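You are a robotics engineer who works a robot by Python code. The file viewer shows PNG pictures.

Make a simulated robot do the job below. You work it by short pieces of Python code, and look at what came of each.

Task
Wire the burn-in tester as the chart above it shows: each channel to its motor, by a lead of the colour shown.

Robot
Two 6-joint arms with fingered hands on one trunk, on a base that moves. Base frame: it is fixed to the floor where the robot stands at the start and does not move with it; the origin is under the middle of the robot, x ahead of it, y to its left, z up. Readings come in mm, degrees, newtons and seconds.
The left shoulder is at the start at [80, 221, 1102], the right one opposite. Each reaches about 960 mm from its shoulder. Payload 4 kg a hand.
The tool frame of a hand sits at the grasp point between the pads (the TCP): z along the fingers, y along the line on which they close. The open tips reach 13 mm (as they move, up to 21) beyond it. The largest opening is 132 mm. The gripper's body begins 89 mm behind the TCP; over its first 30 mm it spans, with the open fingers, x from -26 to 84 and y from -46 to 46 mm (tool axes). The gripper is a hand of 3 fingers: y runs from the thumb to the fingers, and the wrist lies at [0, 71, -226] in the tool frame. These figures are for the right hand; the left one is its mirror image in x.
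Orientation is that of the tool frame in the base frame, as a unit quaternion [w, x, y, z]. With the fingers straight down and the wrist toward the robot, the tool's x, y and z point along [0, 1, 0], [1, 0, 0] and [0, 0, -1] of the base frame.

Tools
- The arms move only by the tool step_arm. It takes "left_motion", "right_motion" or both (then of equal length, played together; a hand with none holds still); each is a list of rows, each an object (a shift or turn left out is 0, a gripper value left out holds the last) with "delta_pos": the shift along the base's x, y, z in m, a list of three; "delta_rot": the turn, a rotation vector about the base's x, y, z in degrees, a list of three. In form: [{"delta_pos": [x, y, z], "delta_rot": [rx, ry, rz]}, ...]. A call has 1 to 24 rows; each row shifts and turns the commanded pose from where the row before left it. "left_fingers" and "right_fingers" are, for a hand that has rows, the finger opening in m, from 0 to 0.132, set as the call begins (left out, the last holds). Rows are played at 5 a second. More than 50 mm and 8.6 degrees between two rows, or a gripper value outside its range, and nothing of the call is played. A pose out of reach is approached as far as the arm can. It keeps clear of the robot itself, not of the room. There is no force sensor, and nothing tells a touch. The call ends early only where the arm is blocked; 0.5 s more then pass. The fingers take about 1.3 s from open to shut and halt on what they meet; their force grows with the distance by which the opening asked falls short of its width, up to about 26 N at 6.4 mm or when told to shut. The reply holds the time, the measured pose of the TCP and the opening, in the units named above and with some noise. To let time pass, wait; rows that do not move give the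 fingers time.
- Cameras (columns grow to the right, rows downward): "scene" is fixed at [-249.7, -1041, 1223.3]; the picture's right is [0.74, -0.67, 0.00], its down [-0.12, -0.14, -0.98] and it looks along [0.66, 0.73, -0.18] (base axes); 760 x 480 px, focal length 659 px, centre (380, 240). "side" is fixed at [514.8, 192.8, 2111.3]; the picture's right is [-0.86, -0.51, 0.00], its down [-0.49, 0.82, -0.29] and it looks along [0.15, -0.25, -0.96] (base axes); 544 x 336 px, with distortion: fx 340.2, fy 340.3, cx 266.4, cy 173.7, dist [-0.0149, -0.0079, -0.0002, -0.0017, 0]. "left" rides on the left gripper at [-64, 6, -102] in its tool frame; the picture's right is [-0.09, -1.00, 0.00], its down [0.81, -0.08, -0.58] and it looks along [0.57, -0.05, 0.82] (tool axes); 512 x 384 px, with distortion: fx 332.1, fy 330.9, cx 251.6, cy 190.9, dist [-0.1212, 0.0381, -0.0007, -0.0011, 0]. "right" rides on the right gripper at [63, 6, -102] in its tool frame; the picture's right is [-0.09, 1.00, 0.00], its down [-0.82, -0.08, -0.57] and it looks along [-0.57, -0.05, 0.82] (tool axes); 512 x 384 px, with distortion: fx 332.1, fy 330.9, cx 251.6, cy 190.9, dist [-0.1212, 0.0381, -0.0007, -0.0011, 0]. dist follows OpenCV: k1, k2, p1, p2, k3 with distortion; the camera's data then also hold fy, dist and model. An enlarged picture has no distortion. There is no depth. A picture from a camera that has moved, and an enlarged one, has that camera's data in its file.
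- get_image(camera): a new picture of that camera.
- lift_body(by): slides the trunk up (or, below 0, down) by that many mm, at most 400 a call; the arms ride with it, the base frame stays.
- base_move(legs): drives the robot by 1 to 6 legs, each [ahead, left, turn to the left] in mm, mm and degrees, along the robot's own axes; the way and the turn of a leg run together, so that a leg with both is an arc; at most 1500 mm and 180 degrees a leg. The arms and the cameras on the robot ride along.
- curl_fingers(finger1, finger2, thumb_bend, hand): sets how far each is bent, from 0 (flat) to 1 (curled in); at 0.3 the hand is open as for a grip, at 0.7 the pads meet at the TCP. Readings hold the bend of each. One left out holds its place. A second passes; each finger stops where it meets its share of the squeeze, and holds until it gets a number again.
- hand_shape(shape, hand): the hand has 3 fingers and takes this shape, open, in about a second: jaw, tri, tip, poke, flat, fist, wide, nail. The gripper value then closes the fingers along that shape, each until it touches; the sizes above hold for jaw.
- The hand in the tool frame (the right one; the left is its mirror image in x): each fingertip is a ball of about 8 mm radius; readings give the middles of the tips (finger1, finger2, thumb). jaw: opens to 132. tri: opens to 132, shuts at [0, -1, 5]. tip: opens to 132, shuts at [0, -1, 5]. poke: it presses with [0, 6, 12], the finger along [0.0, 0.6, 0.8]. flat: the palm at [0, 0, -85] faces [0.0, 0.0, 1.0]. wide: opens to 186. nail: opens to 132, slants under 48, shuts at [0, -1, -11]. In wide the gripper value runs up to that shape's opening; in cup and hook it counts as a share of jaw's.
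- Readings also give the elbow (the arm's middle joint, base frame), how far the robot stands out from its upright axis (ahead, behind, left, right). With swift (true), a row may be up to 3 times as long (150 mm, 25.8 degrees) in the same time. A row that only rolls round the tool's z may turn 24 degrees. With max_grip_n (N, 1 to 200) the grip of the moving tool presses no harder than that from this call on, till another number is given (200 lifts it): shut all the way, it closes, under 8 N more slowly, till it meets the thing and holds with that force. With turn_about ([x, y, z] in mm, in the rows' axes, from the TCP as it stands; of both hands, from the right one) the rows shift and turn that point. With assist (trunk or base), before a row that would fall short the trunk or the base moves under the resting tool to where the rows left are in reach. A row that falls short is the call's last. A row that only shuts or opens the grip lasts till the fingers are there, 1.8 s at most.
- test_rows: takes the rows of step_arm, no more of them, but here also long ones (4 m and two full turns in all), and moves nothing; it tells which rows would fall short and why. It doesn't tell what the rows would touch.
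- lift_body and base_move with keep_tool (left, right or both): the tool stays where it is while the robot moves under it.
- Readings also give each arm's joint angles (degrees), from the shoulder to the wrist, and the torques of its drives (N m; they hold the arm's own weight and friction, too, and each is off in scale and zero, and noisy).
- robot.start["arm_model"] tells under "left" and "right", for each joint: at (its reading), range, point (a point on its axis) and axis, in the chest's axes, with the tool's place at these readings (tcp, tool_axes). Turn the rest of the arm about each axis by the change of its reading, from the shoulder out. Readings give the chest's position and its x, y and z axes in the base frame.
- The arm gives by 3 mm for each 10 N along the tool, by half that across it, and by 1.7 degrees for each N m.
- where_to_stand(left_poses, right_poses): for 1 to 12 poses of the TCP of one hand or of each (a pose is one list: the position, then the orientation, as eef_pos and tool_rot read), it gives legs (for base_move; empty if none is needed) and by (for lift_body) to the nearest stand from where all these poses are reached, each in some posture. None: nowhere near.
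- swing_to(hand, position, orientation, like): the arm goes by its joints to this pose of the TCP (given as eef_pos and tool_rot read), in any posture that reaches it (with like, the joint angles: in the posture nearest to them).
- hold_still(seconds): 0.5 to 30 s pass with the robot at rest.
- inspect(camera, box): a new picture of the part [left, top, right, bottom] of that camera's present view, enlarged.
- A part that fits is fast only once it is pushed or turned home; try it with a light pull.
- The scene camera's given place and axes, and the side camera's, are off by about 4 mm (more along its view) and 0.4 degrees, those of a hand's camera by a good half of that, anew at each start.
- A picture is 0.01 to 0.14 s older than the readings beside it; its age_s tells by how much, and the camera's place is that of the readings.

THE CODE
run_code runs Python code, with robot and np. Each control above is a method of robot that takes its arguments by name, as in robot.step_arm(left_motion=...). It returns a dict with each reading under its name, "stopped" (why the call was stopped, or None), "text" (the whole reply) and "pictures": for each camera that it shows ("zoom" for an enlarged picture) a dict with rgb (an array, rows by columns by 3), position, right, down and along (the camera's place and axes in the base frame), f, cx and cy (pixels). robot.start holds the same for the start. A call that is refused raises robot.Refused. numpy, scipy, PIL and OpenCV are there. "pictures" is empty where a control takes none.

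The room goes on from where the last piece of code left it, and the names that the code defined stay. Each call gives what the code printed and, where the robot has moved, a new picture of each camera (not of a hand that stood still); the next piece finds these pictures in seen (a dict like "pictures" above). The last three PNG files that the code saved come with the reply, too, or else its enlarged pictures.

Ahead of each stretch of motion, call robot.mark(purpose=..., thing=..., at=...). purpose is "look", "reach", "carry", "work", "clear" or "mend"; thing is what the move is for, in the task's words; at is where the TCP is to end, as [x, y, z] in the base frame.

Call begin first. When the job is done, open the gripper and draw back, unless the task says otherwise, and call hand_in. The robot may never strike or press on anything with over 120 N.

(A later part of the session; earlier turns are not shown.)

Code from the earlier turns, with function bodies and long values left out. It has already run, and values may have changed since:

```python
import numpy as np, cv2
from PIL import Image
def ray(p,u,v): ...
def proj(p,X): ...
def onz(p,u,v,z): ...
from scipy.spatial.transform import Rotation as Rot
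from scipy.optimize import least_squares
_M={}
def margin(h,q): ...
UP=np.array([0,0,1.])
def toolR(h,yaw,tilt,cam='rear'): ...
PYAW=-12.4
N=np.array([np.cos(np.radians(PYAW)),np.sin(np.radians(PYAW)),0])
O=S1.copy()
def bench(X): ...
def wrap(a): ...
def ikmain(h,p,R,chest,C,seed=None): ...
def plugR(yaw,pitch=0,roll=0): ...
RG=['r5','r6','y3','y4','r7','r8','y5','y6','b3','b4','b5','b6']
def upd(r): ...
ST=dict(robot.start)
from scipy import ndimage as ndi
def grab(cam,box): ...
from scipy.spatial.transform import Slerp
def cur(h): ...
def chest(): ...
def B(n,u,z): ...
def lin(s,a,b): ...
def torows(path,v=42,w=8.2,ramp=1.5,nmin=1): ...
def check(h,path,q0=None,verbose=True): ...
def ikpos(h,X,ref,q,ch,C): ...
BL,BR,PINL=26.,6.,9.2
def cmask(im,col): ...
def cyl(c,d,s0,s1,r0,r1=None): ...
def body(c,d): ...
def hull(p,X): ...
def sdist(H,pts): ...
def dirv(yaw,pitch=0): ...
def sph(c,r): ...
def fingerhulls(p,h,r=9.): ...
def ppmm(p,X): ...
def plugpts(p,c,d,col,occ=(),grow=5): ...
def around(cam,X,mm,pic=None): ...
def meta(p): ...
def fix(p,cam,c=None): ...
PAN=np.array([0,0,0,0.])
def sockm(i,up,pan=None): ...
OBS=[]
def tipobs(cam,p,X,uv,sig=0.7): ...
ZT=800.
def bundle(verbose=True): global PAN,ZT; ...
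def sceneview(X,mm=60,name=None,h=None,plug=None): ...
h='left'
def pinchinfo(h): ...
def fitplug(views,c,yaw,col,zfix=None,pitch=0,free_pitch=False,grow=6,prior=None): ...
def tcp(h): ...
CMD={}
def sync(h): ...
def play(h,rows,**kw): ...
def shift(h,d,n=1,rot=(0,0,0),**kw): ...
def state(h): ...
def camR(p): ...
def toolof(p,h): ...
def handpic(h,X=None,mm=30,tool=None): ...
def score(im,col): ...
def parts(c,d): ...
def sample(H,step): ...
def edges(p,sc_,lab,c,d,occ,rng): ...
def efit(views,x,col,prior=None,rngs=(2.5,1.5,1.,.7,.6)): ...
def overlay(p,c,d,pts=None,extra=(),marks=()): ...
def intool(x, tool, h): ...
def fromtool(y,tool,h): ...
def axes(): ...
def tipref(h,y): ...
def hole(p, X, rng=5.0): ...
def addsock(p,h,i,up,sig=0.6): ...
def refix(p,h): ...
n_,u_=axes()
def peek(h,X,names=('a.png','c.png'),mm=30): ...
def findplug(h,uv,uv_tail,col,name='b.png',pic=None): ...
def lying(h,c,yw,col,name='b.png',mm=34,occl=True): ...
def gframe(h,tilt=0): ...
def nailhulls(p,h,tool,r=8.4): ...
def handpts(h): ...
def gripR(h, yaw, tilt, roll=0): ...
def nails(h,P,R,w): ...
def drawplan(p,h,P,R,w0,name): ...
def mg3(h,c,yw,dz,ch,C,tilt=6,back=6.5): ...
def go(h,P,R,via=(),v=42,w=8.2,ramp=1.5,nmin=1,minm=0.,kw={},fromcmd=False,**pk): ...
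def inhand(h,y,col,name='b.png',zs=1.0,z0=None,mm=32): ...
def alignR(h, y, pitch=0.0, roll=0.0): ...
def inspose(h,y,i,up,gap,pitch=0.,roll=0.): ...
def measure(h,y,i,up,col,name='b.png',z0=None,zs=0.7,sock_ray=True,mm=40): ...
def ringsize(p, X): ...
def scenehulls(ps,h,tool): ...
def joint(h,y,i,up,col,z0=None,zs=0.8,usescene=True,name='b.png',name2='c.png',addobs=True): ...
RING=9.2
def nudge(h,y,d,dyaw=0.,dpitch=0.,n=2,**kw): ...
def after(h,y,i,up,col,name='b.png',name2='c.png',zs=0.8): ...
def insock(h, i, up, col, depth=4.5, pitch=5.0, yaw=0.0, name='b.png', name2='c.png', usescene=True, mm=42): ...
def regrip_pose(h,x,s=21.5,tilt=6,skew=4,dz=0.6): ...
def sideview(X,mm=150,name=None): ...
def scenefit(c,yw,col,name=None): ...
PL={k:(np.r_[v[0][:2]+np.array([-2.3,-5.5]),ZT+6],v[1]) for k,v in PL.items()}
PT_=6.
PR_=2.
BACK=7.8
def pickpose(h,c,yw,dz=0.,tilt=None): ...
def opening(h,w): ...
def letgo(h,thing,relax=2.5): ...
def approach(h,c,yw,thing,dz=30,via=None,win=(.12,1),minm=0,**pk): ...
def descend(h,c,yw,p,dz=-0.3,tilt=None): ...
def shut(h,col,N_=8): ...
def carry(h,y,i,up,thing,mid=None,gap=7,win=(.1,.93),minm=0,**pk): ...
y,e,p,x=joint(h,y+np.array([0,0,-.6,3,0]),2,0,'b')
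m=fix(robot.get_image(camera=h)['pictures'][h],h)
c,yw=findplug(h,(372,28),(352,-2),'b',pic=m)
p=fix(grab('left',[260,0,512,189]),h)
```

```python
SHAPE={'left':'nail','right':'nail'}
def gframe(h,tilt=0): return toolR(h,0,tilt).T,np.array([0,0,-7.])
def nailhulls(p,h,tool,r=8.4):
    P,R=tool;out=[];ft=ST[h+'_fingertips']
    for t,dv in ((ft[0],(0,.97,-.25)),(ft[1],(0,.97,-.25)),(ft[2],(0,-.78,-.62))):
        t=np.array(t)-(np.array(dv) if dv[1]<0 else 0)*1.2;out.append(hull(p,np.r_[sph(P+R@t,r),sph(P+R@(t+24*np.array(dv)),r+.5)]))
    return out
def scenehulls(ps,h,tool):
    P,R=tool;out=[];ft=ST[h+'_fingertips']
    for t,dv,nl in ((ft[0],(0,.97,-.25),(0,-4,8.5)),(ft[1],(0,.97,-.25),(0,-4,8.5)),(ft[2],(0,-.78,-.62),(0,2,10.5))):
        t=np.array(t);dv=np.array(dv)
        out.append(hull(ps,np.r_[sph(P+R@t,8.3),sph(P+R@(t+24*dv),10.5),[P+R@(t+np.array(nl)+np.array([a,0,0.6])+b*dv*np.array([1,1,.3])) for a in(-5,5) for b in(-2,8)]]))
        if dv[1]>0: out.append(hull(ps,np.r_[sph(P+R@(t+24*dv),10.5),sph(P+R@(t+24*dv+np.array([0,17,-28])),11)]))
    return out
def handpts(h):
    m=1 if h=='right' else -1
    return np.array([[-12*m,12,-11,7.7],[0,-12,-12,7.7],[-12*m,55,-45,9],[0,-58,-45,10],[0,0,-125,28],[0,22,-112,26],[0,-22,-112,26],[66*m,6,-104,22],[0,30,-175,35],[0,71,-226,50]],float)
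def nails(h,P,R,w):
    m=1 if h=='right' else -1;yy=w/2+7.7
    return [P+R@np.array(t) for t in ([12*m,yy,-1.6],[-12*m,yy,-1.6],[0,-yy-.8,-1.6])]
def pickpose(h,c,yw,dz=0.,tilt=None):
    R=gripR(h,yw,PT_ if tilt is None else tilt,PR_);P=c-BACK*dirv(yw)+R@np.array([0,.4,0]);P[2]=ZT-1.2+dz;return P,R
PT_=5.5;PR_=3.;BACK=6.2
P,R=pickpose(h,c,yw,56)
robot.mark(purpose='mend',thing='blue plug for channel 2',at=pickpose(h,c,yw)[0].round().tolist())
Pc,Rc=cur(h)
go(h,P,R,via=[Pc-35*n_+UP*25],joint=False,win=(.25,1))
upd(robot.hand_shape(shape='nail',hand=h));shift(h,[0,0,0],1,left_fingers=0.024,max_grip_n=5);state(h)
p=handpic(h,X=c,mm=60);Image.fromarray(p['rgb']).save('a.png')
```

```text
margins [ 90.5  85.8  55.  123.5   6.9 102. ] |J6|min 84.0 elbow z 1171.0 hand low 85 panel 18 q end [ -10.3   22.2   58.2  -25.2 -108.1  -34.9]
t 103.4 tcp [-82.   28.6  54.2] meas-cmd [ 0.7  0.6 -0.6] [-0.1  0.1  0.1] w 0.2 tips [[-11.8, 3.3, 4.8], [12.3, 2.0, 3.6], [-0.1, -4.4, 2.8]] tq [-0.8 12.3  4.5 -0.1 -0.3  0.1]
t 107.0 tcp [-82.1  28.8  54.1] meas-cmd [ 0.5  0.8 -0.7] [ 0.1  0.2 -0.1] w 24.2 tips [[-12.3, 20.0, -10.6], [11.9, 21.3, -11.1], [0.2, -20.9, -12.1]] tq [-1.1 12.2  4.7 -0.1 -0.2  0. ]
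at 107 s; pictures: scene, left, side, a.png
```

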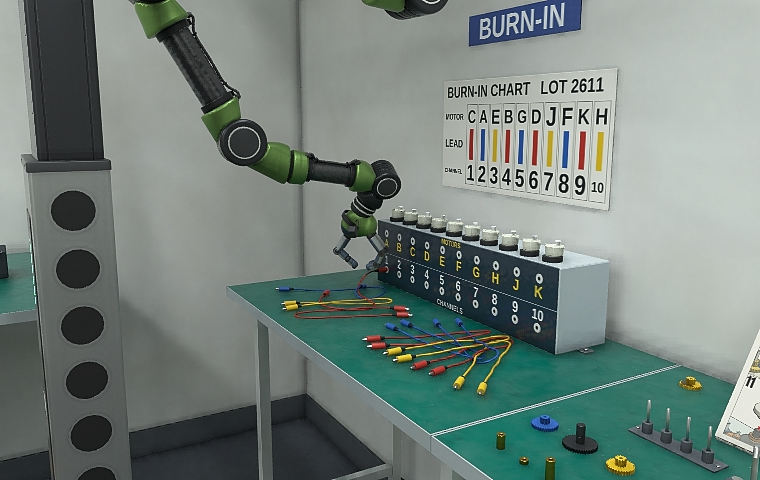

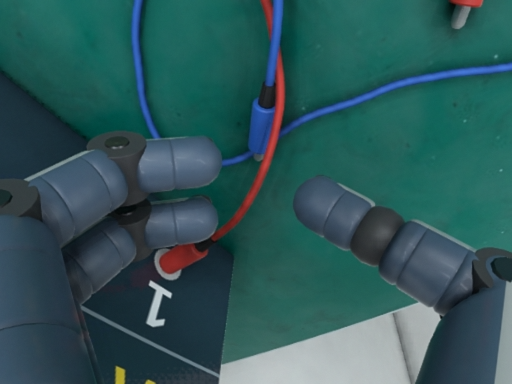

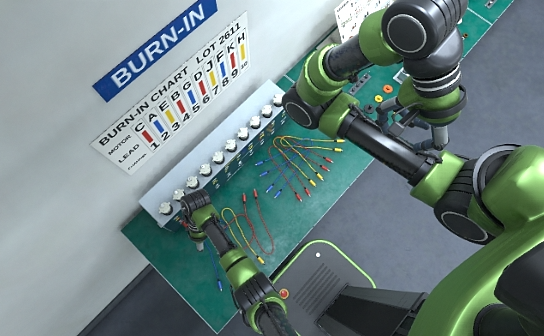

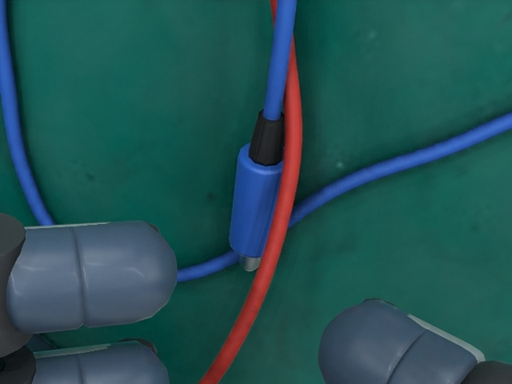

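```python
ps=sceneview(c,50,'c.png')
x,E,q=efit([(p,[]),(ps,[])],np.r_[c,yw,0],'b',rngs=(4,3,2,1.3,.9,.6));print(bench(x[:3])-UP*(ZT-O[2]),x[3]-PYAW,x[4],q)
Image.fromarray(overlay(p,x[:3],dirv(x[3],x[4]),E[0])).save('a.png');Image.fromarray(overlay(ps,x[:3],dirv(x[3],x[4]),E[1])).save('b.png')
def cable3d(p,uvs,ps,col,zs=np.arange(1.5,45,.25)):
    dt=ndi.distance_transform_edt(cmask(ps['rgb'],col));out=[]
    for uv in uvs:
        X=np.array([onz(p,*uv,ZT+z) for z in zs]);w=proj(ps,X);v=ndi.map_coordinates(dt,[w[:,1]-.5,w[:,0]-.5],order=1,mode='constant');out.append((X[v.argmax()],v.max()))
    return out
Rp=plugR(x[3])
for X,v in cable3d(p,[(285,40),(294,100),(293,150),(287,200),(272,255),(245,320)],ps,'r'): print((X-np.r_[x[:2],ZT])@Rp,round(v,1))
```

```text
[-80.2  25.4   8.7] 44.19280773246903 -11.336648937462618 {'med': 0.08, 'inl': 0.96, 'n': [[72, 20, 56], [88, 0, 35]], 'sd': [0.07, 0.06, 0.06, 0.19, 0.23]}
[-34.8   1.1   3. ] 11.1
[-24.    4.7   6.8] 8.4
[-17.2   5.4  16.5] 11.1
[-7.   5.7 19.5] 11.2
[ 4.   4.  24.8] 10.9
[17.7 -0.2 31.5] 10.4
at 107 s; pictures: c.png, a.png, b.png
```

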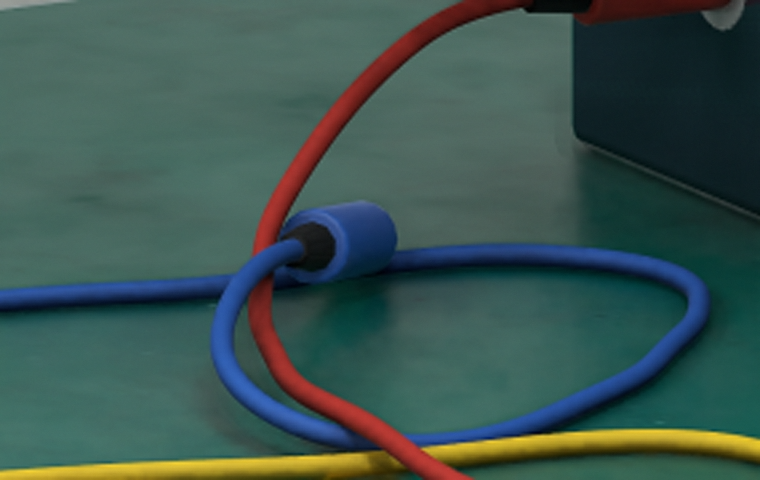

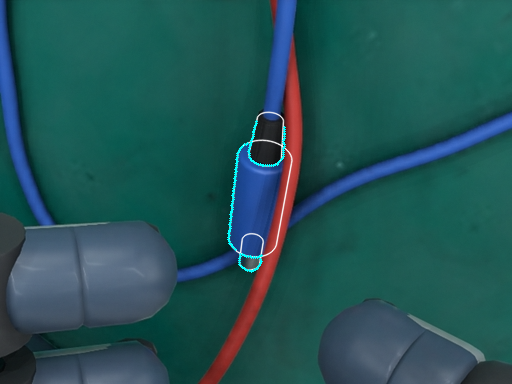

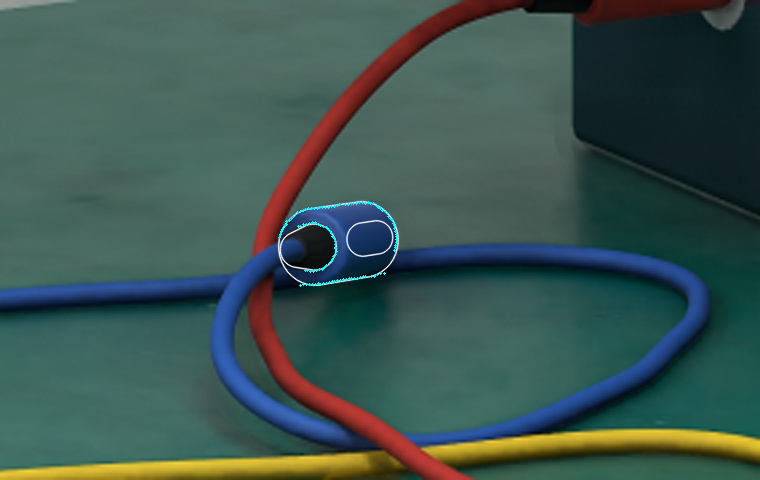

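```python
def polyline(h,pts,R,Rwin=(0,.5),rad=4,M=120):
    P0,R0=CMD[h];pts=np.array([P0]+list(pts));L=np.r_[0,np.cumsum(np.linalg.norm(np.diff(pts,axis=0),axis=1))];s=np.linspace(0,L[-1],M+1)
    X=np.array([np.interp(s,L,pts[:,i]) for i in range(3)]).T;k=max(1,int(rad/L[-1]*M))
    Xp=np.r_[2*X[0]-X[k:0:-1],X,2*X[-1]-X[-2:-k-2:-1]];X=np.array([Xp[i:i+2*k+1].mean(0) for i in range(M+1)])
    sl_=Slerp([0,1],Rot.from_matrix([R0,R]));return [(X[i],sl_(lin(i/M,*Rwin)).as_matrix()) for i in range(M+1)]
def gopath(h,path,v=12,w=8,kw={},minm=0):
    Q=check(h,path);assert Q is not None
    m=_M[h];assert np.minimum(Q-m['lo'],m['hi']-Q)[len(Q)//10:].min()>minm
    r=play(h,torows(path,v=v,w=w),**kw);state(h);return r
c=x[:3].copy();yw=x[3];Rp=plugR(yw);R=gripR(h,yw,1,-4);Pf=c-7*Rp[:,0];Pf[2]=ZT+1.0
CMD[h]=p['tool']
gopath(h,polyline(h,[Pf-19*Rp[:,1]+UP*34,Pf-19*Rp[:,1]+UP*16,Pf-8*Rp[:,1]+UP*11.5,Pf],R,Rwin=(0,.4),rad=3),v=8)
p=handpic(h,tool=[6,0,-7],mm=40);Image.fromarray(p['rgb']).save('a.png');ps=sceneview(c,50,'c.png')
```

```text
IK track fails
Traceback (most recent call last):
  File "code76", line 13, in <module>
    gopath(h,polyline(h,[Pf-19*Rp[:,1]+UP*34,Pf-19*Rp[:,1]+UP*16,Pf-8*Rp[:,1]+UP*11.5,Pf],R,Rwin=(0,.4),rad=3),v=8)
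    ~~~~~~^^^^^^^^^^^^^^^^^^^^^^^^^^^^^^^^^^^^^^^^^^^^^^^^^^^^^^^^^^^^^^^^^^^^^^^^^^^^^^^^^^^^^^^^^^^^^^^^^^^^^^^^^
  File "code76", line 8, in gopath
    Q=check(h,path);assert Q is not None
                           ^^^^^^^^^^^^^
AssertionError
at 107 s; pictures: none, as the robot has not moved
```

```python
def mgp(h,P,R,ch,C):
    q=ikmain(h,P,R,ch,C);return -99 if q is None else int(margin(h,q))
def mgpick(h,c,yw,dz,ch,C): return mgp(h,*pickpose(h,c,yw,dz),ch,C)
def mgsock(h,i,up,ch,C,gap=-12):
    m=1 if h=='left' else -1
    return mgp(h,*inspose(h,np.array([7,0,7.,5*m,-5.5]),i,up,gap),ch,C)
ch0,C=chest();print(bench(ch0))
for dn in (0,30):
  for dl in (-45,-20,0,20):
    ch=ch0+UP*dl+N*dn
    for hh,G,lo,hi in (('left',['b1','y1','y2','r2','r3','r4'],range(2,6),(1,2,3,4,5)),('right',RG,range(5,11),(4,6,7,8,9,10))):
        print(dn,dl,hh,'now',mgp('left',Pf,R,ch,C) if hh=='left' else '',' '.join('%s:%d/%d'%(k,mgpick(hh,*PL[k],0,ch,C),mgpick(hh,*PL[k],35,ch,C)) for k in G),
        'low',[mgsock(hh,i,0,ch,C) for i in lo],'up',[mgsock(hh,i,1,ch,C,7) for i in hi])
```

```text
[-633.3  213.   712.5]
0 -45 left now 6 b1:4/0 y1:16/12 y2:22/17 r2:-4/-10 r3:29/24 r4:28/22 low [29, 27, 28, -99] up [18, 14, 11, 10, 10]
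0 -45 right now  r5:31/26 r6:27/23 y3:17/12 y4:14/9 r7:4/0 r8:1/-3 y5:-4/-10 y6:-3/-9 b3:0/0 b4:1/1 b5:28/26 b6:30/28 low [28, 27, 29, 33, 37, 41] up [10, 12, 15, 19, 23, 28]
0 -20 left now 14 b1:8/3 y1:20/15 y2:25/21 r2:0/-5 r3:34/28 r4:33/26 low [33, 32, -99, -99] up [21, 17, 14, 13, 14]
0 -20 right now  r5:34/29 r6:31/26 y3:21/16 y4:18/13 r7:8/3 r8:5/0 y5:0/-6 y6:2/-4 b3:0/0 b4:1/1 b5:30/27 b6:32/30 low [17, 32, 33, 37, 41, 45] up [13, 15, 18, 22, 26, 31]
0 0 left now -99 b1:11/6 y1:23/18 y2:28/23 r2:4/-2 r3:38/31 r4:36/30 low [37, 23, -99, -99] up [23, 20, 17, 16, 17]
0 0 right now  r5:37/32 r6:33/29 y3:24/19 y4:21/16 r7:11/6 r8:9/3 y5:4/-2 y6:6/-1 b3:0/0 b4:1/1 b5:31/28 b6:34/31 low [-99, 27, 37, 40, 44, 44] up [17, 18, 20, 24, 29, 33]
0 20 left now -99 b1:14/9 y1:25/20 y2:31/26 r2:7/1 r3:31/35 r4:24/34 low [25, -99, -99, -99] up [26, 22, 20, 19, 21]
0 20 right now  r5:40/35 r6:36/31 y3:26/21 y4:24/19 r7:14/9 r8:12/6 y5:8/1 y6:11/3 b3:0/0 b4:1/1 b5:33/30 b6:37/33 low [-99, -99, 28, 35, 37, 36] up [20, 20, 23, 27, 31, 36]
30 -45 left now 2 b1:3/-1 y1:17/13 y2:23/19 r2:-5/-11 r3:26/21 r4:25/19 low [26, 23, 23, 26] up [16, 12, 9, 7, 6]
30 -45 right now  r5:31/26 r6:27/23 y3:16/12 y4:13/8 r7:3/-1 r8:0/-5 y5:-5/-11 y6:-4/-11 b3:1/1 b4:3/3 b5:28/26 b6:30/28 low [23, 24, 26, 30, 35, 40] up [6, 9, 13, 17, 21, 26]
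30 -20 left now 7 b1:7/2 y1:21/16 y2:27/22 r2:-1/-7 r3:30/25 r4:29/23 low [30, 27, 28, -99] up [19, 15, 12, 10, 9]
30 -20 right now  r5:34/30 r6:30/26 y3:20/15 y4:17/12 r7:7/1 r8:4/-1 y5:-1/-7 y6:0/-6 b3:1/1 b4:3/3 b5:30/28 b6:32/30 low [27, 28, 30, 34, 38, 43] up [9, 12, 16, 20, 25, 29]
30 0 left now 12 b1:10/5 y1:23/19 y2:29/25 r2:2/-3 r3:34/28 r4:33/26 low [33, 31, 24, -99] up [21, 17, 14, 12, 12]
30 0 right now  r5:37/32 r6:33/28 y3:23/18 y4:20/15 r7:10/4 r8:7/1 y5:2/-4 y6:4/-3 b3:1/1 b4:3/3 b5:32/29 b6:34/31 low [29, 31, 33, 37, 41, 46] up [12, 15, 18, 22, 27, 32]
30 20 left now 17 b1:13/8 y1:26/21 y2:32/27 r2:6/0 r3:38/31 r4:37/30 low [37, 31, -99, -99] up [24, 20, 17, 15, 16]
30 20 right now  r5:40/35 r6:36/31 y3:26/21 y4:22/17 r7:13/7 r8:11/4 y5:6/0 y6:8/0 b3:1/1 b4:3/3 b5:34/30 b6:36/33 low [-99, 34, 37, 40, 45, 48] up [15, 18, 21, 25, 30, 35]
at 107 s; pictures: none, as the robot has not moved
```

```python
upd(robot.lift_body(by=-30,keep_tool='left'))
p=handpic(h,X=c,mm=60);CMD[h]=p['tool']
gopath(h,polyline(h,[Pf-19*Rp[:,1]+UP*34,Pf-19*Rp[:,1]+UP*16,Pf-8*Rp[:,1]+UP*11.5,Pf],R,Rwin=(0,.4),rad=3),v=8)
p=handpic(h,tool=[6,0,-7],mm=40);Image.fromarray(p['rgb']).save('a.png');ps=sceneview(c,50,'c.png')
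```

```text
margins [ 94.9  88.3  30.7 138.3   1.9 135.3] |J6|min 104.0 elbow z 1145.0 hand low 36 panel -10 q end [ -11.    33.4   33.7  -24.7 -103.8  -32.3]
t 110.8 tcp [-83.3  31.1   0.1] meas-cmd [ 1.9  0.8 -0.9] [ 0.2 -0.2  0.3] w 23.9 tips [[-12.3, 20.0, -10.6], [11.8, 20.7, -10.5], [0.2, -20.9, -12.1]] tq [-1.3 14.5  3.8 -0.1 -0.2  0. ]
at 111 s; pictures: scene, right, left, side, a.png, c.png
```

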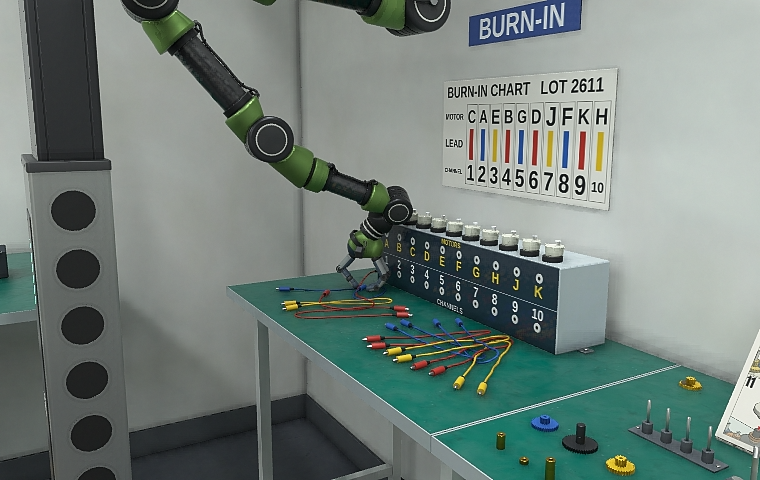

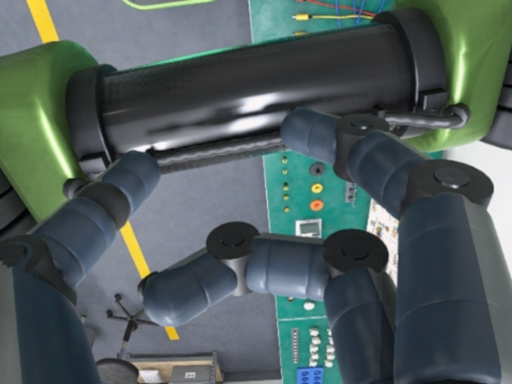

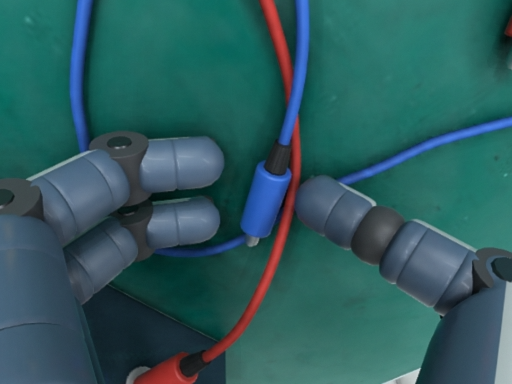

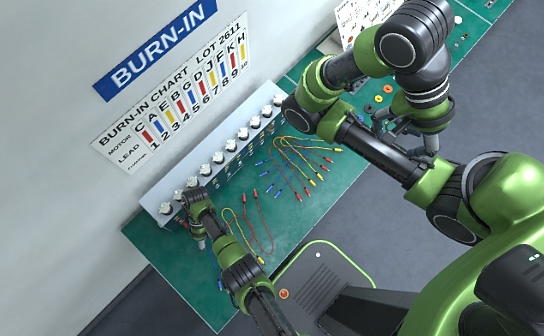

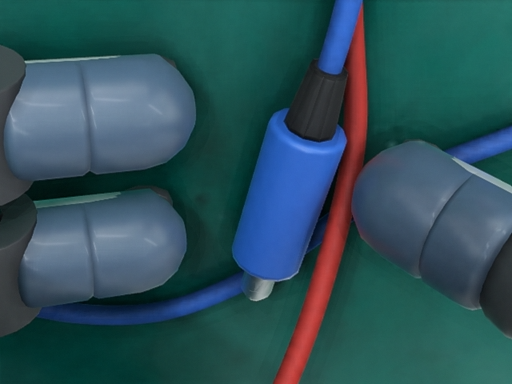

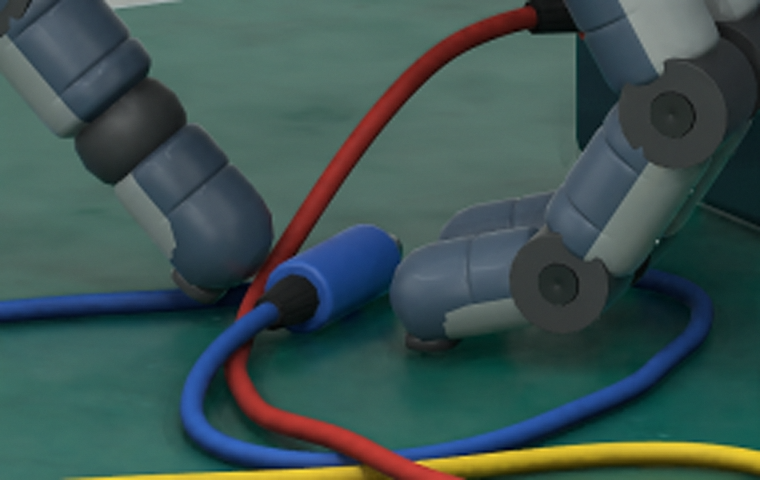

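```python
robot.mark(purpose='mend',thing='blue plug away from the red lead',at=B(-72,68,3).round().tolist())
shift(h,[0,0,0],1,left_fingers=0.0,max_grip_n=4);state(h)
p=handpic(h,tool=[6,0,-7],mm=40);Image.fromarray(p['rgb']).save('a.png');ps=sceneview(c,50,'c.png')
Pc,Rc=cur(h);sceneview(Pc+Rc@np.array([0,71,-200]),110,'b.png');
```

```text
t 112.6 tcp [-83.7  31.1  -0.2] meas-cmd [ 1.5  0.8 -1.2] [ 0.2 -0.2  0.3] w 5.4 tips [[-11.6, 11.1, -9.9], [12.0, 10.7, -10.6], [0.6, -11.2, -13.0]] tq [-0.5 14.5  4.  -0.1 -0.2  0.1]
at 113 s; pictures: scene, left, side, a.png, c.png, b.png
```

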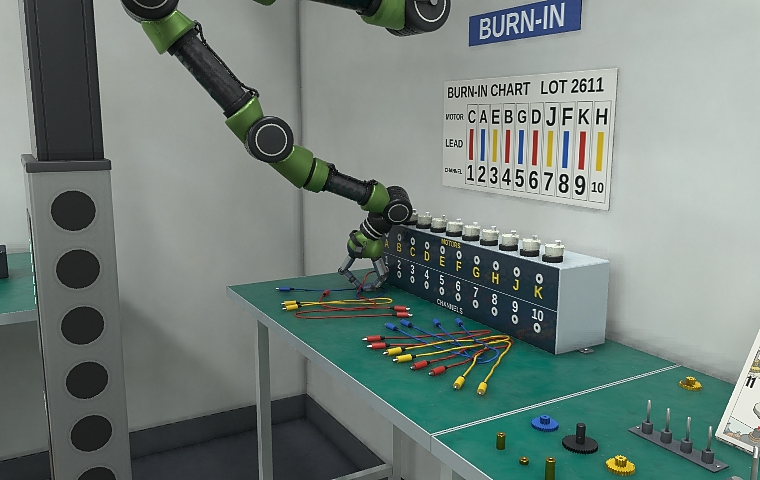

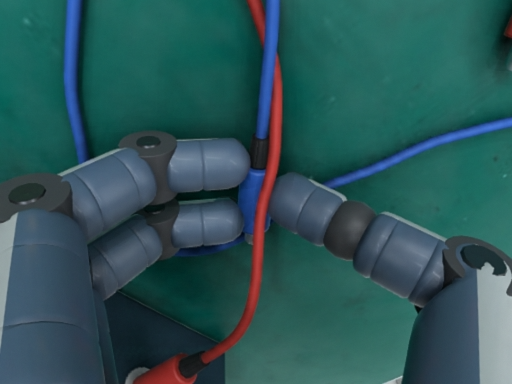

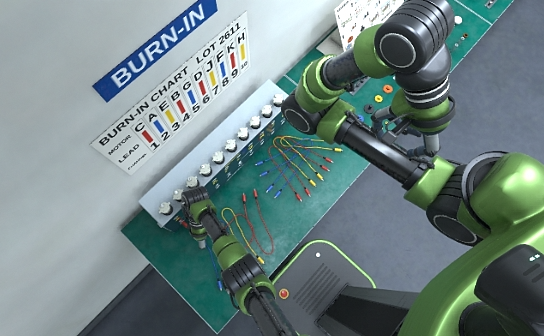

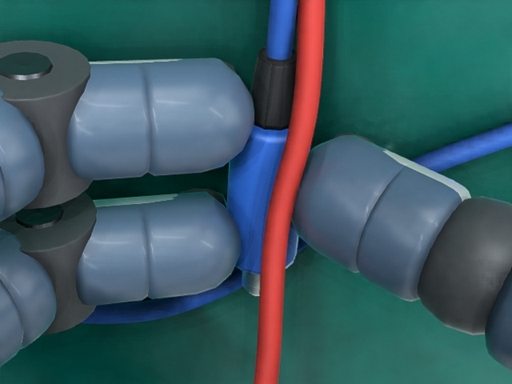

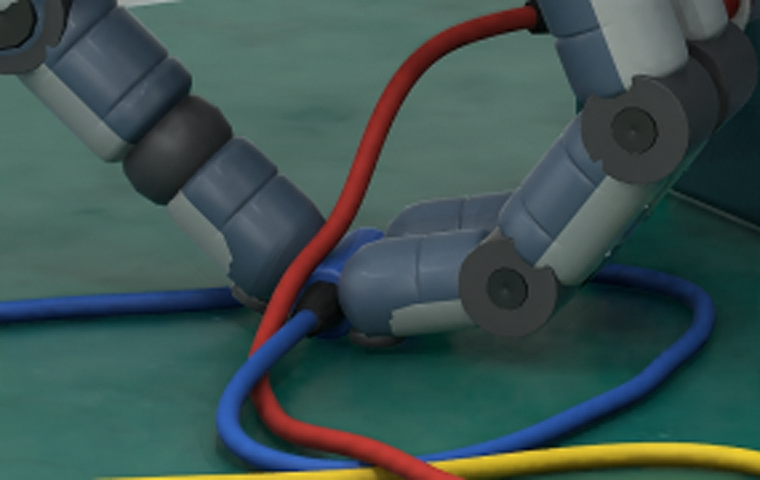

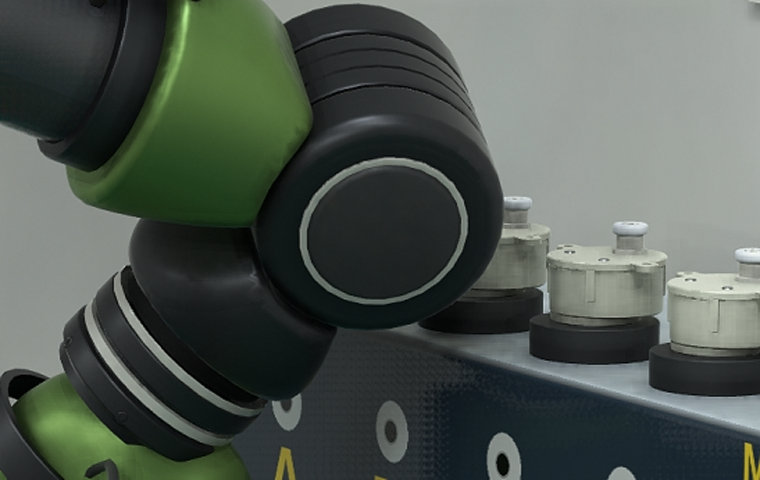

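```python
def handpts(h):
    m=1 if h=='right' else -1
    return np.array([[-12*m,12,-11,7.7],[0,-12,-12,7.7],[-12*m,55,-45,9],[0,-58,-45,10],[0,0,-125,28],[0,22,-112,26],[0,-22,-112,26],[66*m,6,-104,22],[0,30,-175,35],[0,71,-226,44]],float)
def othermask(p,col):
    m=np.zeros(p['rgb'].shape[:2],bool)
    for k in 'ryb':
        if k!=col: m|=ndi.binary_opening(cmask(p['rgb'],k),iterations=3)
    return m
_edges0=edges
def efit(views,x,col,prior=None,rngs=(2.5,1.5,1.,.7,.6)):
    x=np.array(x,float)
    pre=[(score(p['rgb'],col).astype(np.float32),cv2.cvtColor(cv2.GaussianBlur(p['rgb'],(0,0),0.9).astype(np.float32)/255,cv2.COLOR_RGB2Lab)*np.array([.6,1,1],np.float32)) for p,_ in views]
    oth=[ndi.distance_transform_edt(~m) if (m:=othermask(p,col)).any() else None for p,_ in views]
    for rng in rngs:
        E=[edges(p,s,l,x[:3],dirv(x[3],x[4]),occ,rng) for (p,occ),(s,l) in zip(views,pre)]
        E=[[q if o is None or len(q)==0 else q[o[q[:,1].astype(int),q[:,0].astype(int)]>0.5*ppmm(p,x[:3])] for q in e] for e,o,(p,_) in zip(E,oth,views)]
        def res(x):
            Xs=parts(x[:3],dirv(x[3],x[4]));r=[]
            for (p,_),e in zip(views,E):
                k=ppmm(p,x[:3])
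                r+=[sdist(hull(p,X),q)/k*w for X,q,w in zip(Xs,e,(1,.8,.6)) if len(q)]
            return np.concatenate(r)
        def res2(x):
            r=res(x);s=rng*.25;r=np.sign(r)*np.sqrt(np.log1p((r/s)**2))*s/0.3
            return np.r_[r,prior(x) if prior else []]
        so=least_squares(res2,x,x_scale=[1,1,1,3,3],max_nfev=25);x=so.x
    r=res(x);sd_=np.sqrt(np.diag(np.linalg.pinv(so.jac.T@so.jac)))
    return x,[np.concatenate(e) for e in E],dict(med=round(float(np.median(np.abs(r))),2),inl=round(float(np.mean(np.abs(r)<0.25)),2),n=[[len(q) for q in e] for e in E],sd=sd_.round(2).tolist())
def inhand(h,y,col,name='b.png',zs=1.0,z0=None,mm=34,scene=False):
    p=handpic(h,tool=[-6 if h=='right' else 6,0,-6],mm=mm);occ=nailhulls(p,h,p['tool'],8.2);z0=y[2] if z0 is None else z0
    pr=lambda x:[(intool(x,p['tool'],h)[2]-z0)/zs]
    try: x,E,q=efit([(p,occ)],fromtool(np.array(y,float),p['tool'],h),col,prior=pr)
    except ValueError:
        Image.fromarray(p['rgb']).save(name);raise
    y2=intool(x,p['tool'],h)
    print('in hand',y2,q,'world',bench(x[:3])-UP*(ZT-O[2]),'pitch',x[4].round(1))
    if scene:
        ps=sceneview(x[:3],40);x2,E2,q=efit([(p,occ),(ps,scenehulls(ps,h,p['tool']))],x,col,prior=pr,rngs=(2,1.3,.9,.6));print('with scene',intool(x2,p['tool'],h),q)
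        Image.fromarray(np.vstack([ps['rgb'][130:370,100:660],overlay(ps,x2[:3],dirv(x2[3],x2[4]),E2[1])[130:370,100:660]])).save('c.png')
    if name: Image.fromarray(np.hstack([p['rgb'][:,70:-70],overlay(p,x[:3],dirv(x[3],x[4]),E[0])[:,70:-70]])).save(name)
    return y2,x,p
robot.mark(purpose='carry',thing='blue lead, plug for channel 2',at=(sockm(2,0)-21*n_).round().tolist())
play(h,[{'delta_pos':list(np.array(d)/1000)} for d in (6*UP,8*UP+2*u_-n_,7*UP+4*u_-n_)],max_grip_n=5);state(h)
y,x,p=inhand(h,[6,0,6.5,2,0],'b',scene=True)
```

```text
t 113.6 tcp [-84.6  35.4  22.3] meas-cmd [ 2.6 -0.9  0.3] [ 0.2 -0.2  0.3] w 4.7 tips [[-11.6, 11.1, -9.9], [12.0, 10.7, -10.6], [0.6, -11.2, -13.0]] tq [-1.7 13.5  4.5 -0.1 -0.4 -0.1]
in hand [ 3.9  0.7  5.9  1.4 -7.4] {'med': 0.08, 'inl': 0.92, 'n': [[31, 4, 14]], 'sd': [0.57, 0.48, 0.86, 0.55, 1.0]} world [-82.   32.7  28.4] pitch -6.3
with scene [ 4.1  0.7  4.5  1.8 -0.3] {'med': 0.07, 'inl': 0.87, 'n': [[34, 7, 23], [12, 0, 15]], 'sd': [0.15, 0.13, 0.17, 0.33, 0.59]}
at 114 s; pictures: scene, left, side, c.png, b.png
```

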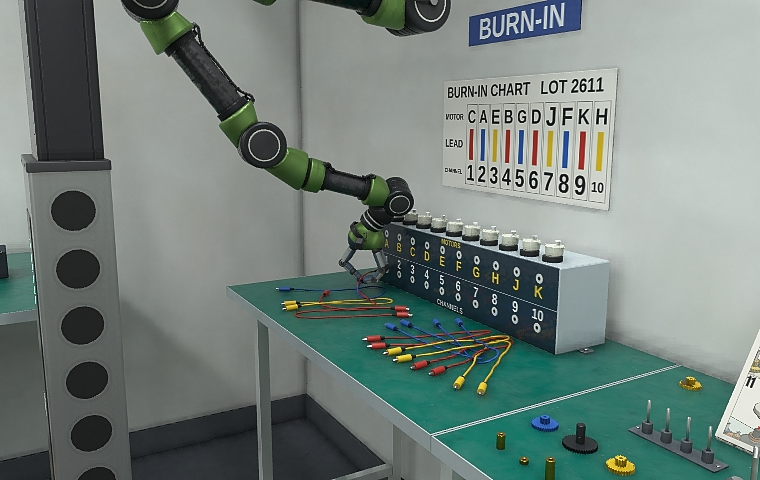

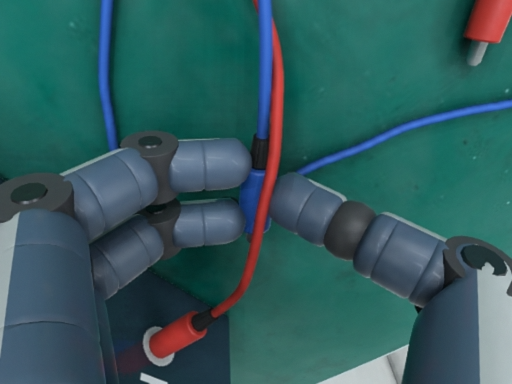

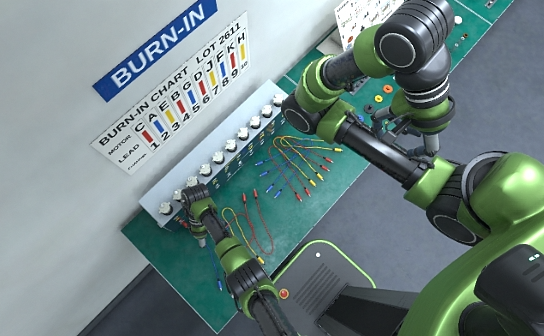

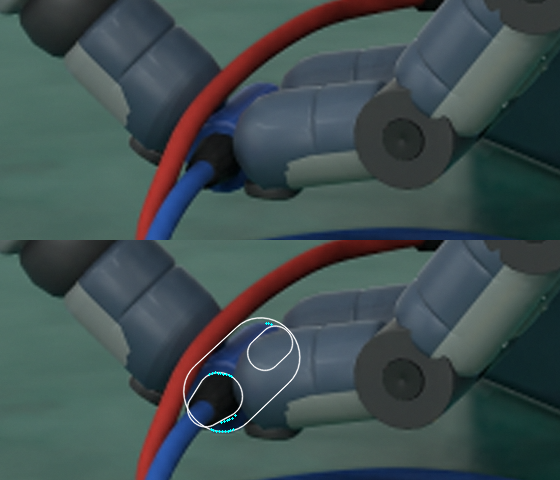

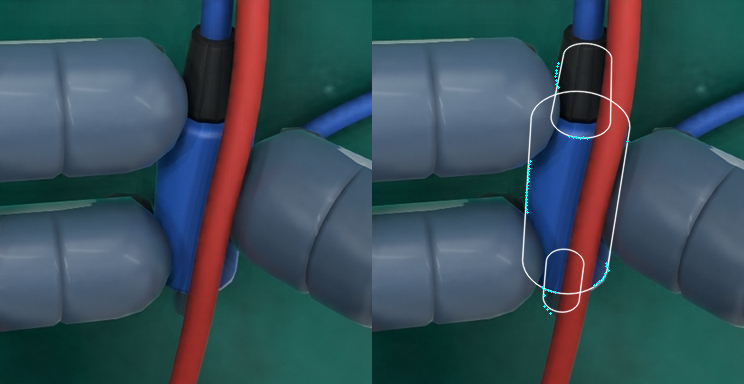

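```python
def joint(h,y,i,up,col,z0=None,zs=0.8,usescene=True,name='b.png',name2='c.png',addobs=True):
    p=handpic(h,tool=[-13 if h=='right' else 13,0,-6],mm=42);z0=y[2] if z0 is None else z0
    n_,u_=axes();S=sockm(i,up);Bn=np.array([n_,u_,UP]).T
    uv,rad,npt=hole(p,S);o,d=ray(p,*uv);S2=o+d*((S-o)@d);okhole=npt>18 and 2.8<rad<3.6
    if not okhole: print('HOLE NOT SEEN',rad,npt);S2=S
    elif addobs: OBS.append((h,p['raw'],uv,('s',i,up),0.7))
    w,nr=ringsize(p,S2+0.45*n_);dist=np.linalg.norm(S2-o);dd=dist*(RING/w[0]-1) if nr>50 and okhole else 0.
    off=S2-S+d*np.clip(dd,-2,2)*0.4
    p['position']=p['position']-off;p['tool']=(p['tool'][0]-off,p['tool'][1]);occ=nailhulls(p,h,p['tool'],8.2)
    pr=lambda x:[(intool(x,p['tool'],h)[2]-z0)/zs]
    try: x,E,q=efit([(p,occ)],fromtool(np.array(y,float),p['tool'],h),col,prior=pr)
    except ValueError:
        Image.fromarray(p['rgb']).save(name);raise
    def rep(tag,x,q):
        e=(x[:3]+dirv(x[3],x[4])*(BL/2+PINL)-S)@Bn
        print(tag,'in hand',intool(x,p['tool'],h),'tip-socket',e,'yaw %.1f pitch %.1f'%(wrap(x[3]-PYAW-PAN[3]),x[4]),q['med'],q['inl'],q['n']);return e
    print('hole r',rad,npt,'pose off',(S2-S)@Bn,'ring',w.round(2).tolist(),nr,'depth by ring %.1f'%dd)
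    e=rep('hand ',x,q);p['ok']=okhole and q['n'][0][0]>25 and q['inl']>0.8
    if usescene:
        ps=sceneview(x[:3]+6*n_,40);occs=scenehulls(ps,h,p['tool'])
        try:
            x2,E2,q2=efit([(p,occ),(ps,occs)],x,col,prior=pr,rngs=(2,1.3,.9,.6));e2=rep('joint',x2,q2)
            if sum(q2['n'][1])>=8: x,e,E=x2,e2,E2
            if name2: Image.fromarray(np.vstack([ps['rgb'][130:370,100:660],overlay(ps,x2[:3],dirv(x2[3],x2[4]),E2[1],marks=[proj(ps,S)])[130:370,100:660]])).save(name2)
        except ValueError: print('no scene fit')
    if name: Image.fromarray(np.hstack([p['rgb'][:,70:-70],overlay(p,x[:3],dirv(x[3],x[4]),E[0],marks=[proj(p,S)])[:,70:-70]])).save(name)
    return intool(x,p['tool'],h),e,p,x
def held(h):
    w=ST[h+'_fingertips'];return w[1][1]-w[2][1]>15
y=np.array([4.1,.7,4.8,1.8,-0.5])
P,R=inspose(h,y,2,0,7,pitch=2.5);ref=gframe(h)[1]
go(h,P,R,via=[P+R@ref-35*n_],v=16,w=7,joint=False,win=(0,.85),fromcmd=True)
if held(h): y,e,p,x=joint(h,y,2,0,'b')
```

```text
margins [ 91.   90.4  43.3 124.7   5.3 101. ] |J6|min 88.0 elbow z 1153.0 hand low 57 panel 10 q end [-15.7  26.8  52.3 -39.3 -88.2 -70.4]
t 115.9 tcp [-30.9  63.5  30.9] meas-cmd [ 0.4 -2.9 -1.6] [ 0.1 -0.1 -0. ] w 4.7 tips [[-11.6, 11.1, -9.9], [12.0, 10.7, -10.6], [0.6, -11.8, -12.0]] tq [-3.1 15.7  5.5 -0.1  0.9  0.2]
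hole r 3.18 39 pose off [-0.   0.9 -0.1] ring [9.26, 0.17, -0.27] 89 depth by ring -0.9
hand  in hand [ 3.9  1.   4.6  2.5 -0.8] tip-socket [-6.8 -4.  -1.5] yaw 0.6 pitch 2.3 0.07 0.98 [[51, 21, 18]]
joint in hand [ 3.5  0.9  5.2  2.5 -1.3] tip-socket [-7.3 -4.  -1.1] yaw 0.6 pitch 1.8 0.06 0.95 [[50, 21, 19], [0, 0, 11]]
at 117 s; pictures: scene, left, side, c.png, b.png
```

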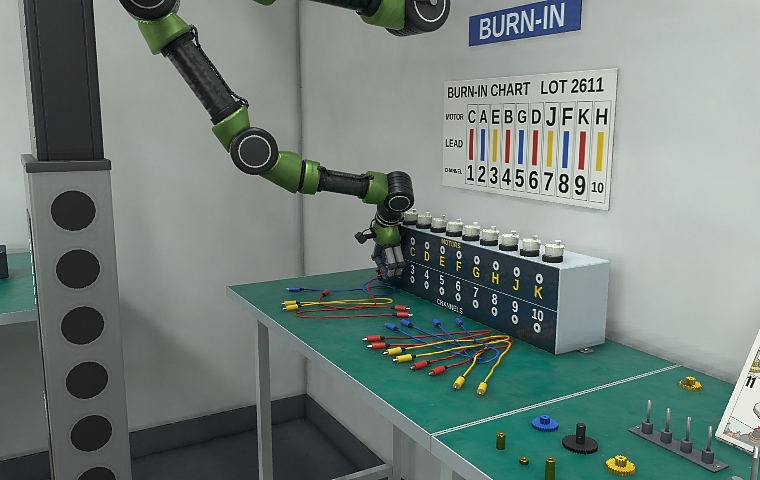

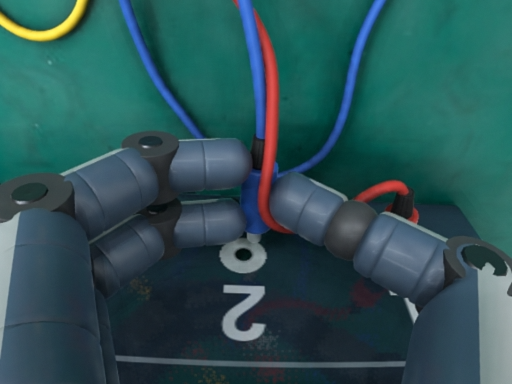

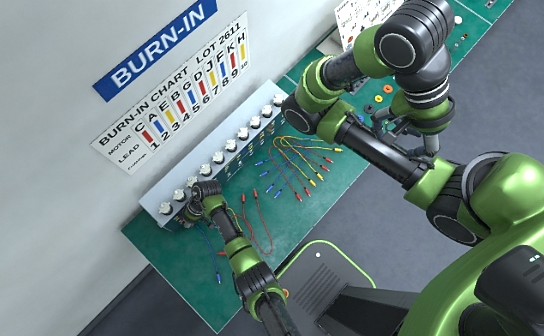

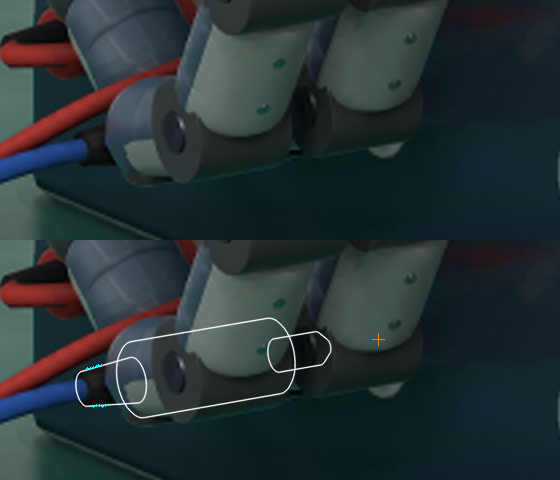

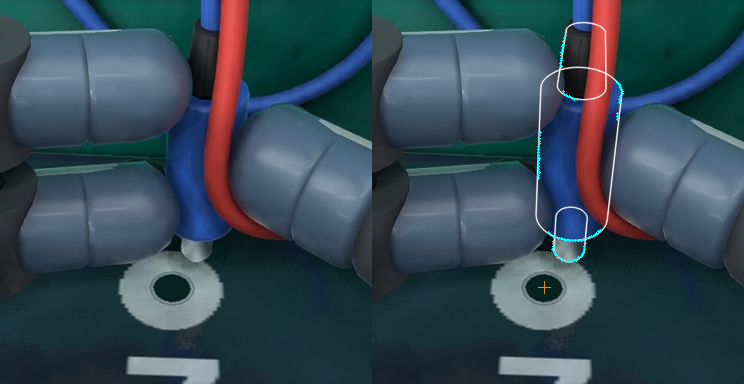

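```python
sceneview(sockm(1,0)-25*n_,40,'c.png');p=handpic(h,X=sockm(1,0)-25*n_+15*u_,mm=50);Image.fromarray(p['rgb']).save('a.png');sideview(B(-40,30,30),90,'b.png');
```

```text
at 117 s; pictures: c.png, a.png, b.png
```

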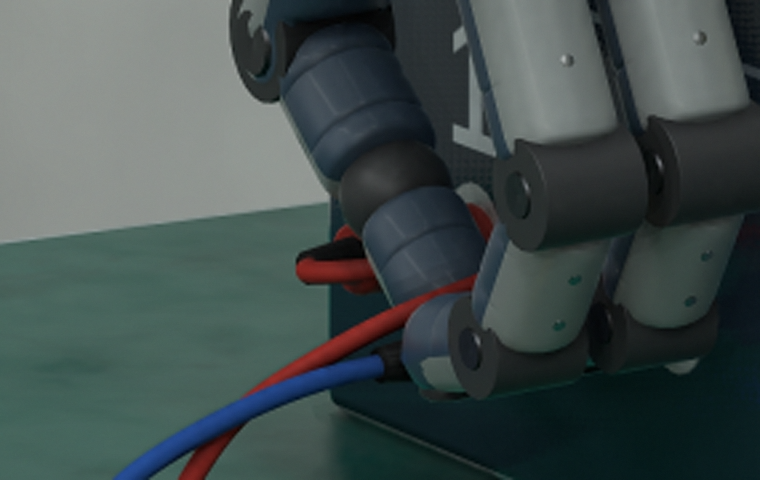

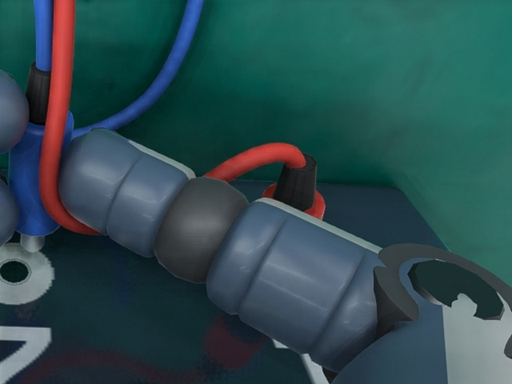

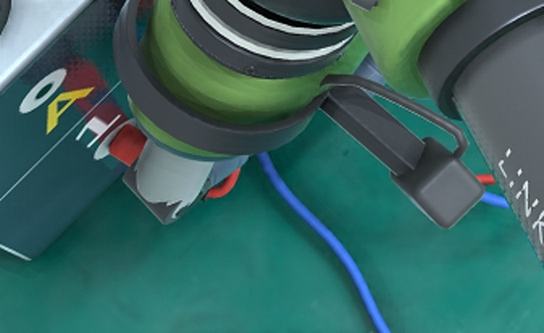

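```python
robot.mark(purpose='work',thing='blue plug into channel 2',at=(cur(h)[0]+10*n_).round().tolist())
nudge(h,y,[4.3,4.0,1.4],-0.6,0,n=3);state(h)
y,e,p,x=joint(h,y,2,0,'b')
```

```text
t 117.6 tcp [-26.1  67.   33. ] meas-cmd [ 0.8 -3.2 -0.9] [0.3 0.1 0.3] w 4.7 tips [[-11.6, 11.1, -9.9], [11.9, 10.4, -10.9], [-0.6, -11.3, -10.7]] tq [-4.5 16.4  6.   0.1  1.2  0.2]
hole r 3.22 33 pose off [0.4 0.4 0.5] ring [9.34, 0.19, -0.14] 75 depth by ring -2.0
hand  in hand [ 3.9  1.4  4.6  2.3 -1.4] tip-socket [-2.3 -1.  -0.6] yaw 0.1 pitch 1.3 0.09 0.95 [[50, 21, 24]]
joint in hand [ 3.7  1.4  4.8  2.4 -1.6] tip-socket [-2.5 -0.9 -0.4] yaw 0.1 pitch 1.2 0.07 0.96 [[50, 21, 23], [0, 0, 10]]
at 118 s; pictures: scene, left, side, c.png, b.png
```

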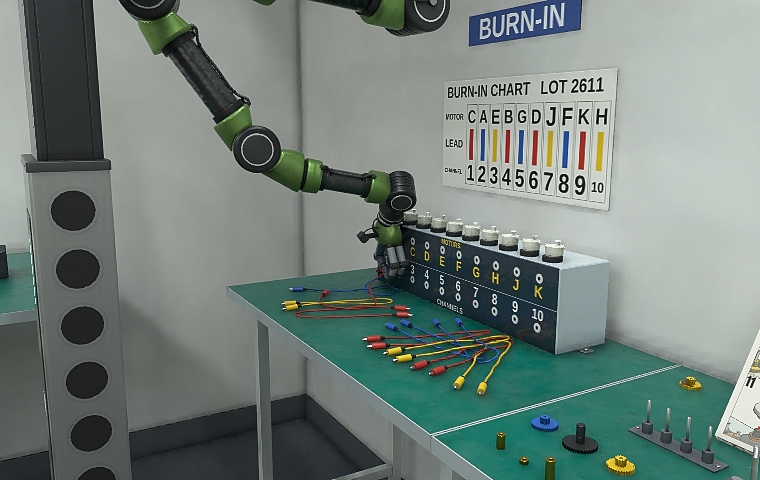

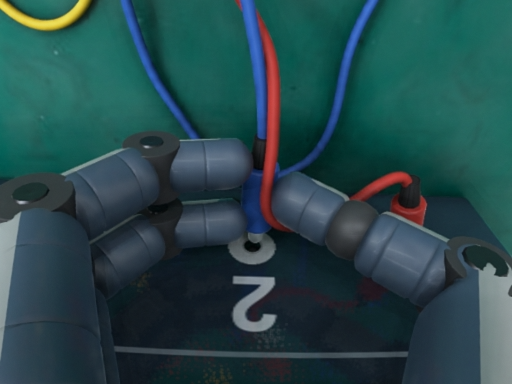

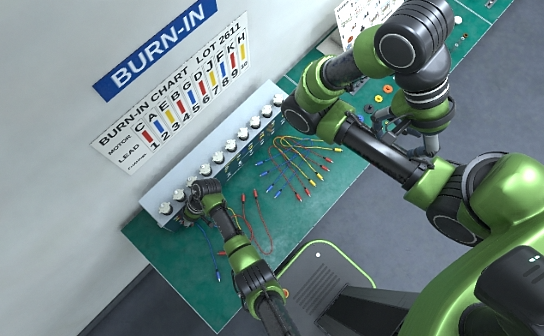

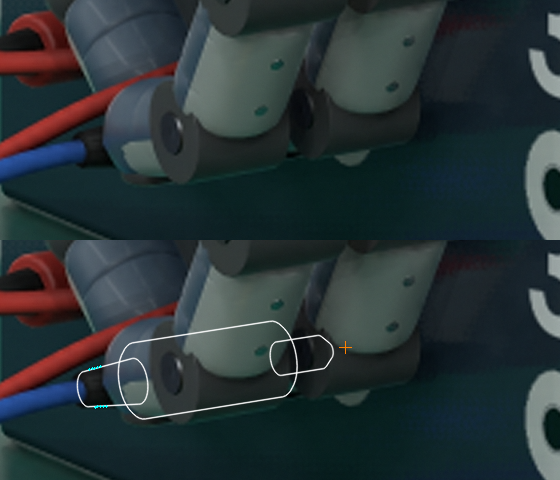

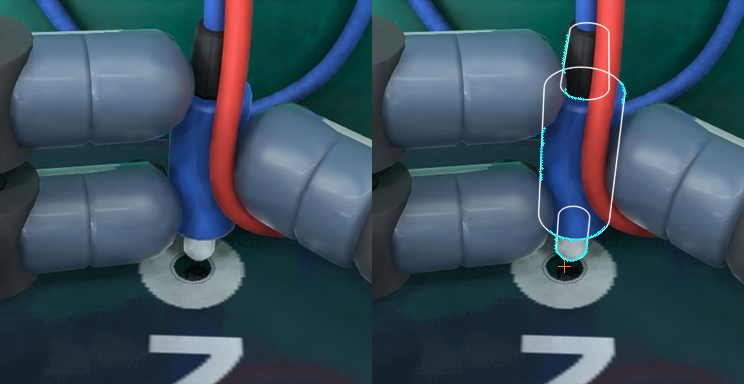

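```python
play(h,[{'delta_pos':list(np.array(d)/1000)} for d in (1.3*n_+1.3*u_+0.8*UP,2.2*n_+.3*u_,2.2*n_+.3*u_+.3*UP,2*n_+.3*UP)]);state(h)
def insock(h,i,up,col,depth=4.5,pitch=3.,yaw=0.,name='b.png',name2='c.png',usescene=False,mm=42):
    n_,u_=axes();S=sockm(i,up);Bn=np.array([n_,u_,UP]).T
    p=handpic(h,X=S-16*n_,mm=mm)
    # line the picture up on the visible part of the ring
    o=p['position'].copy();v=(S-o)/np.linalg.norm(S-o);X=S+0.45*n_
    for it in range(2):
        w,nr=ringsize(p,X)
        if nr>25 and abs(w[0]-RING)<0.5 and np.hypot(w[1],w[2])<2.5: X=X+w[1]*u_+w[2]*UP
    off=X-S-0.45*n_;off-=v*(off@v);p['position']=o-off;p['tool']=(p['tool'][0]-off,p['tool'][1]);occ=nailhulls(p,h,p['tool'],8.2)
    views=[(p,occ+[hull(p,cyl(S,n_,-2,12,3.6))])]
    def pr(x):
        d=dirv(x[3],x[4]);X=x[:3]+d*((S-x[:3])@n_)/(d@n_)-S;return [X@u_/0.5,X[2]/0.25]
    res=[]
    for dp in ([depth] if np.isscalar(depth) else depth):
        d=dirv(PYAW+PAN[3]+yaw,pitch);x=np.r_[S-d*(BL/2+PINL-dp),PYAW+PAN[3]+yaw,pitch]
        try: x,E,q=efit(views,x,col,prior=pr,rngs=(2,1.3,.9,.6));res.append((sum(q['n'][0])*q['inl'],x,E,q))
        except ValueError: pass
    _,x,E,q=max(res,key=lambda t:t[0]);e=(x[:3]+dirv(x[3],x[4])*BL/2-S)@Bn
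    print('face-socket',e,'yaw %.1f pitch %.1f'%(wrap(x[3]-PYAW-PAN[3]),x[4]),'in hand',intool(x,p['tool'],h),q['med'],q['inl'],q['n'],'ring',w.round(1),nr,'off',off@Bn)
    if name: Image.fromarray(np.hstack([p['rgb'][:,70:-70],overlay(p,x[:3],dirv(x[3],x[4]),E[0],marks=[proj(p,S)])[:,70:-70]])).save(name)
    if name2: ps=sceneview(S-16*n_,40,name2)
    return x,e,p
x,e,p=insock(h,2,0,'b',depth=(0.5,2.5,4.5))
```

```text
t 118.9 tcp [-21.5  69.4  33.1] meas-cmd [-2.2 -2.6 -2.2] [0.3 0.2 0.3] w 4.7 tips [[-11.6, 11.1, -9.9], [11.9, 10.4, -10.9], [0.5, -12.9, -11.1]] tq [-4.5 19.7  7.1  0.1  2.4  0.7]
face-socket [-6.5 -0.1 -0.6] yaw 3.1 pitch 4.9 in hand [4.5 2.3 3.1 5.2 2.1] 0.05 0.91 [[45, 0, 25]] ring [ 9.4  0.1 -0.1] 64 off [-0.7  0.8 -0.8]
at 119 s; pictures: scene, left, side, b.png, c.png
```

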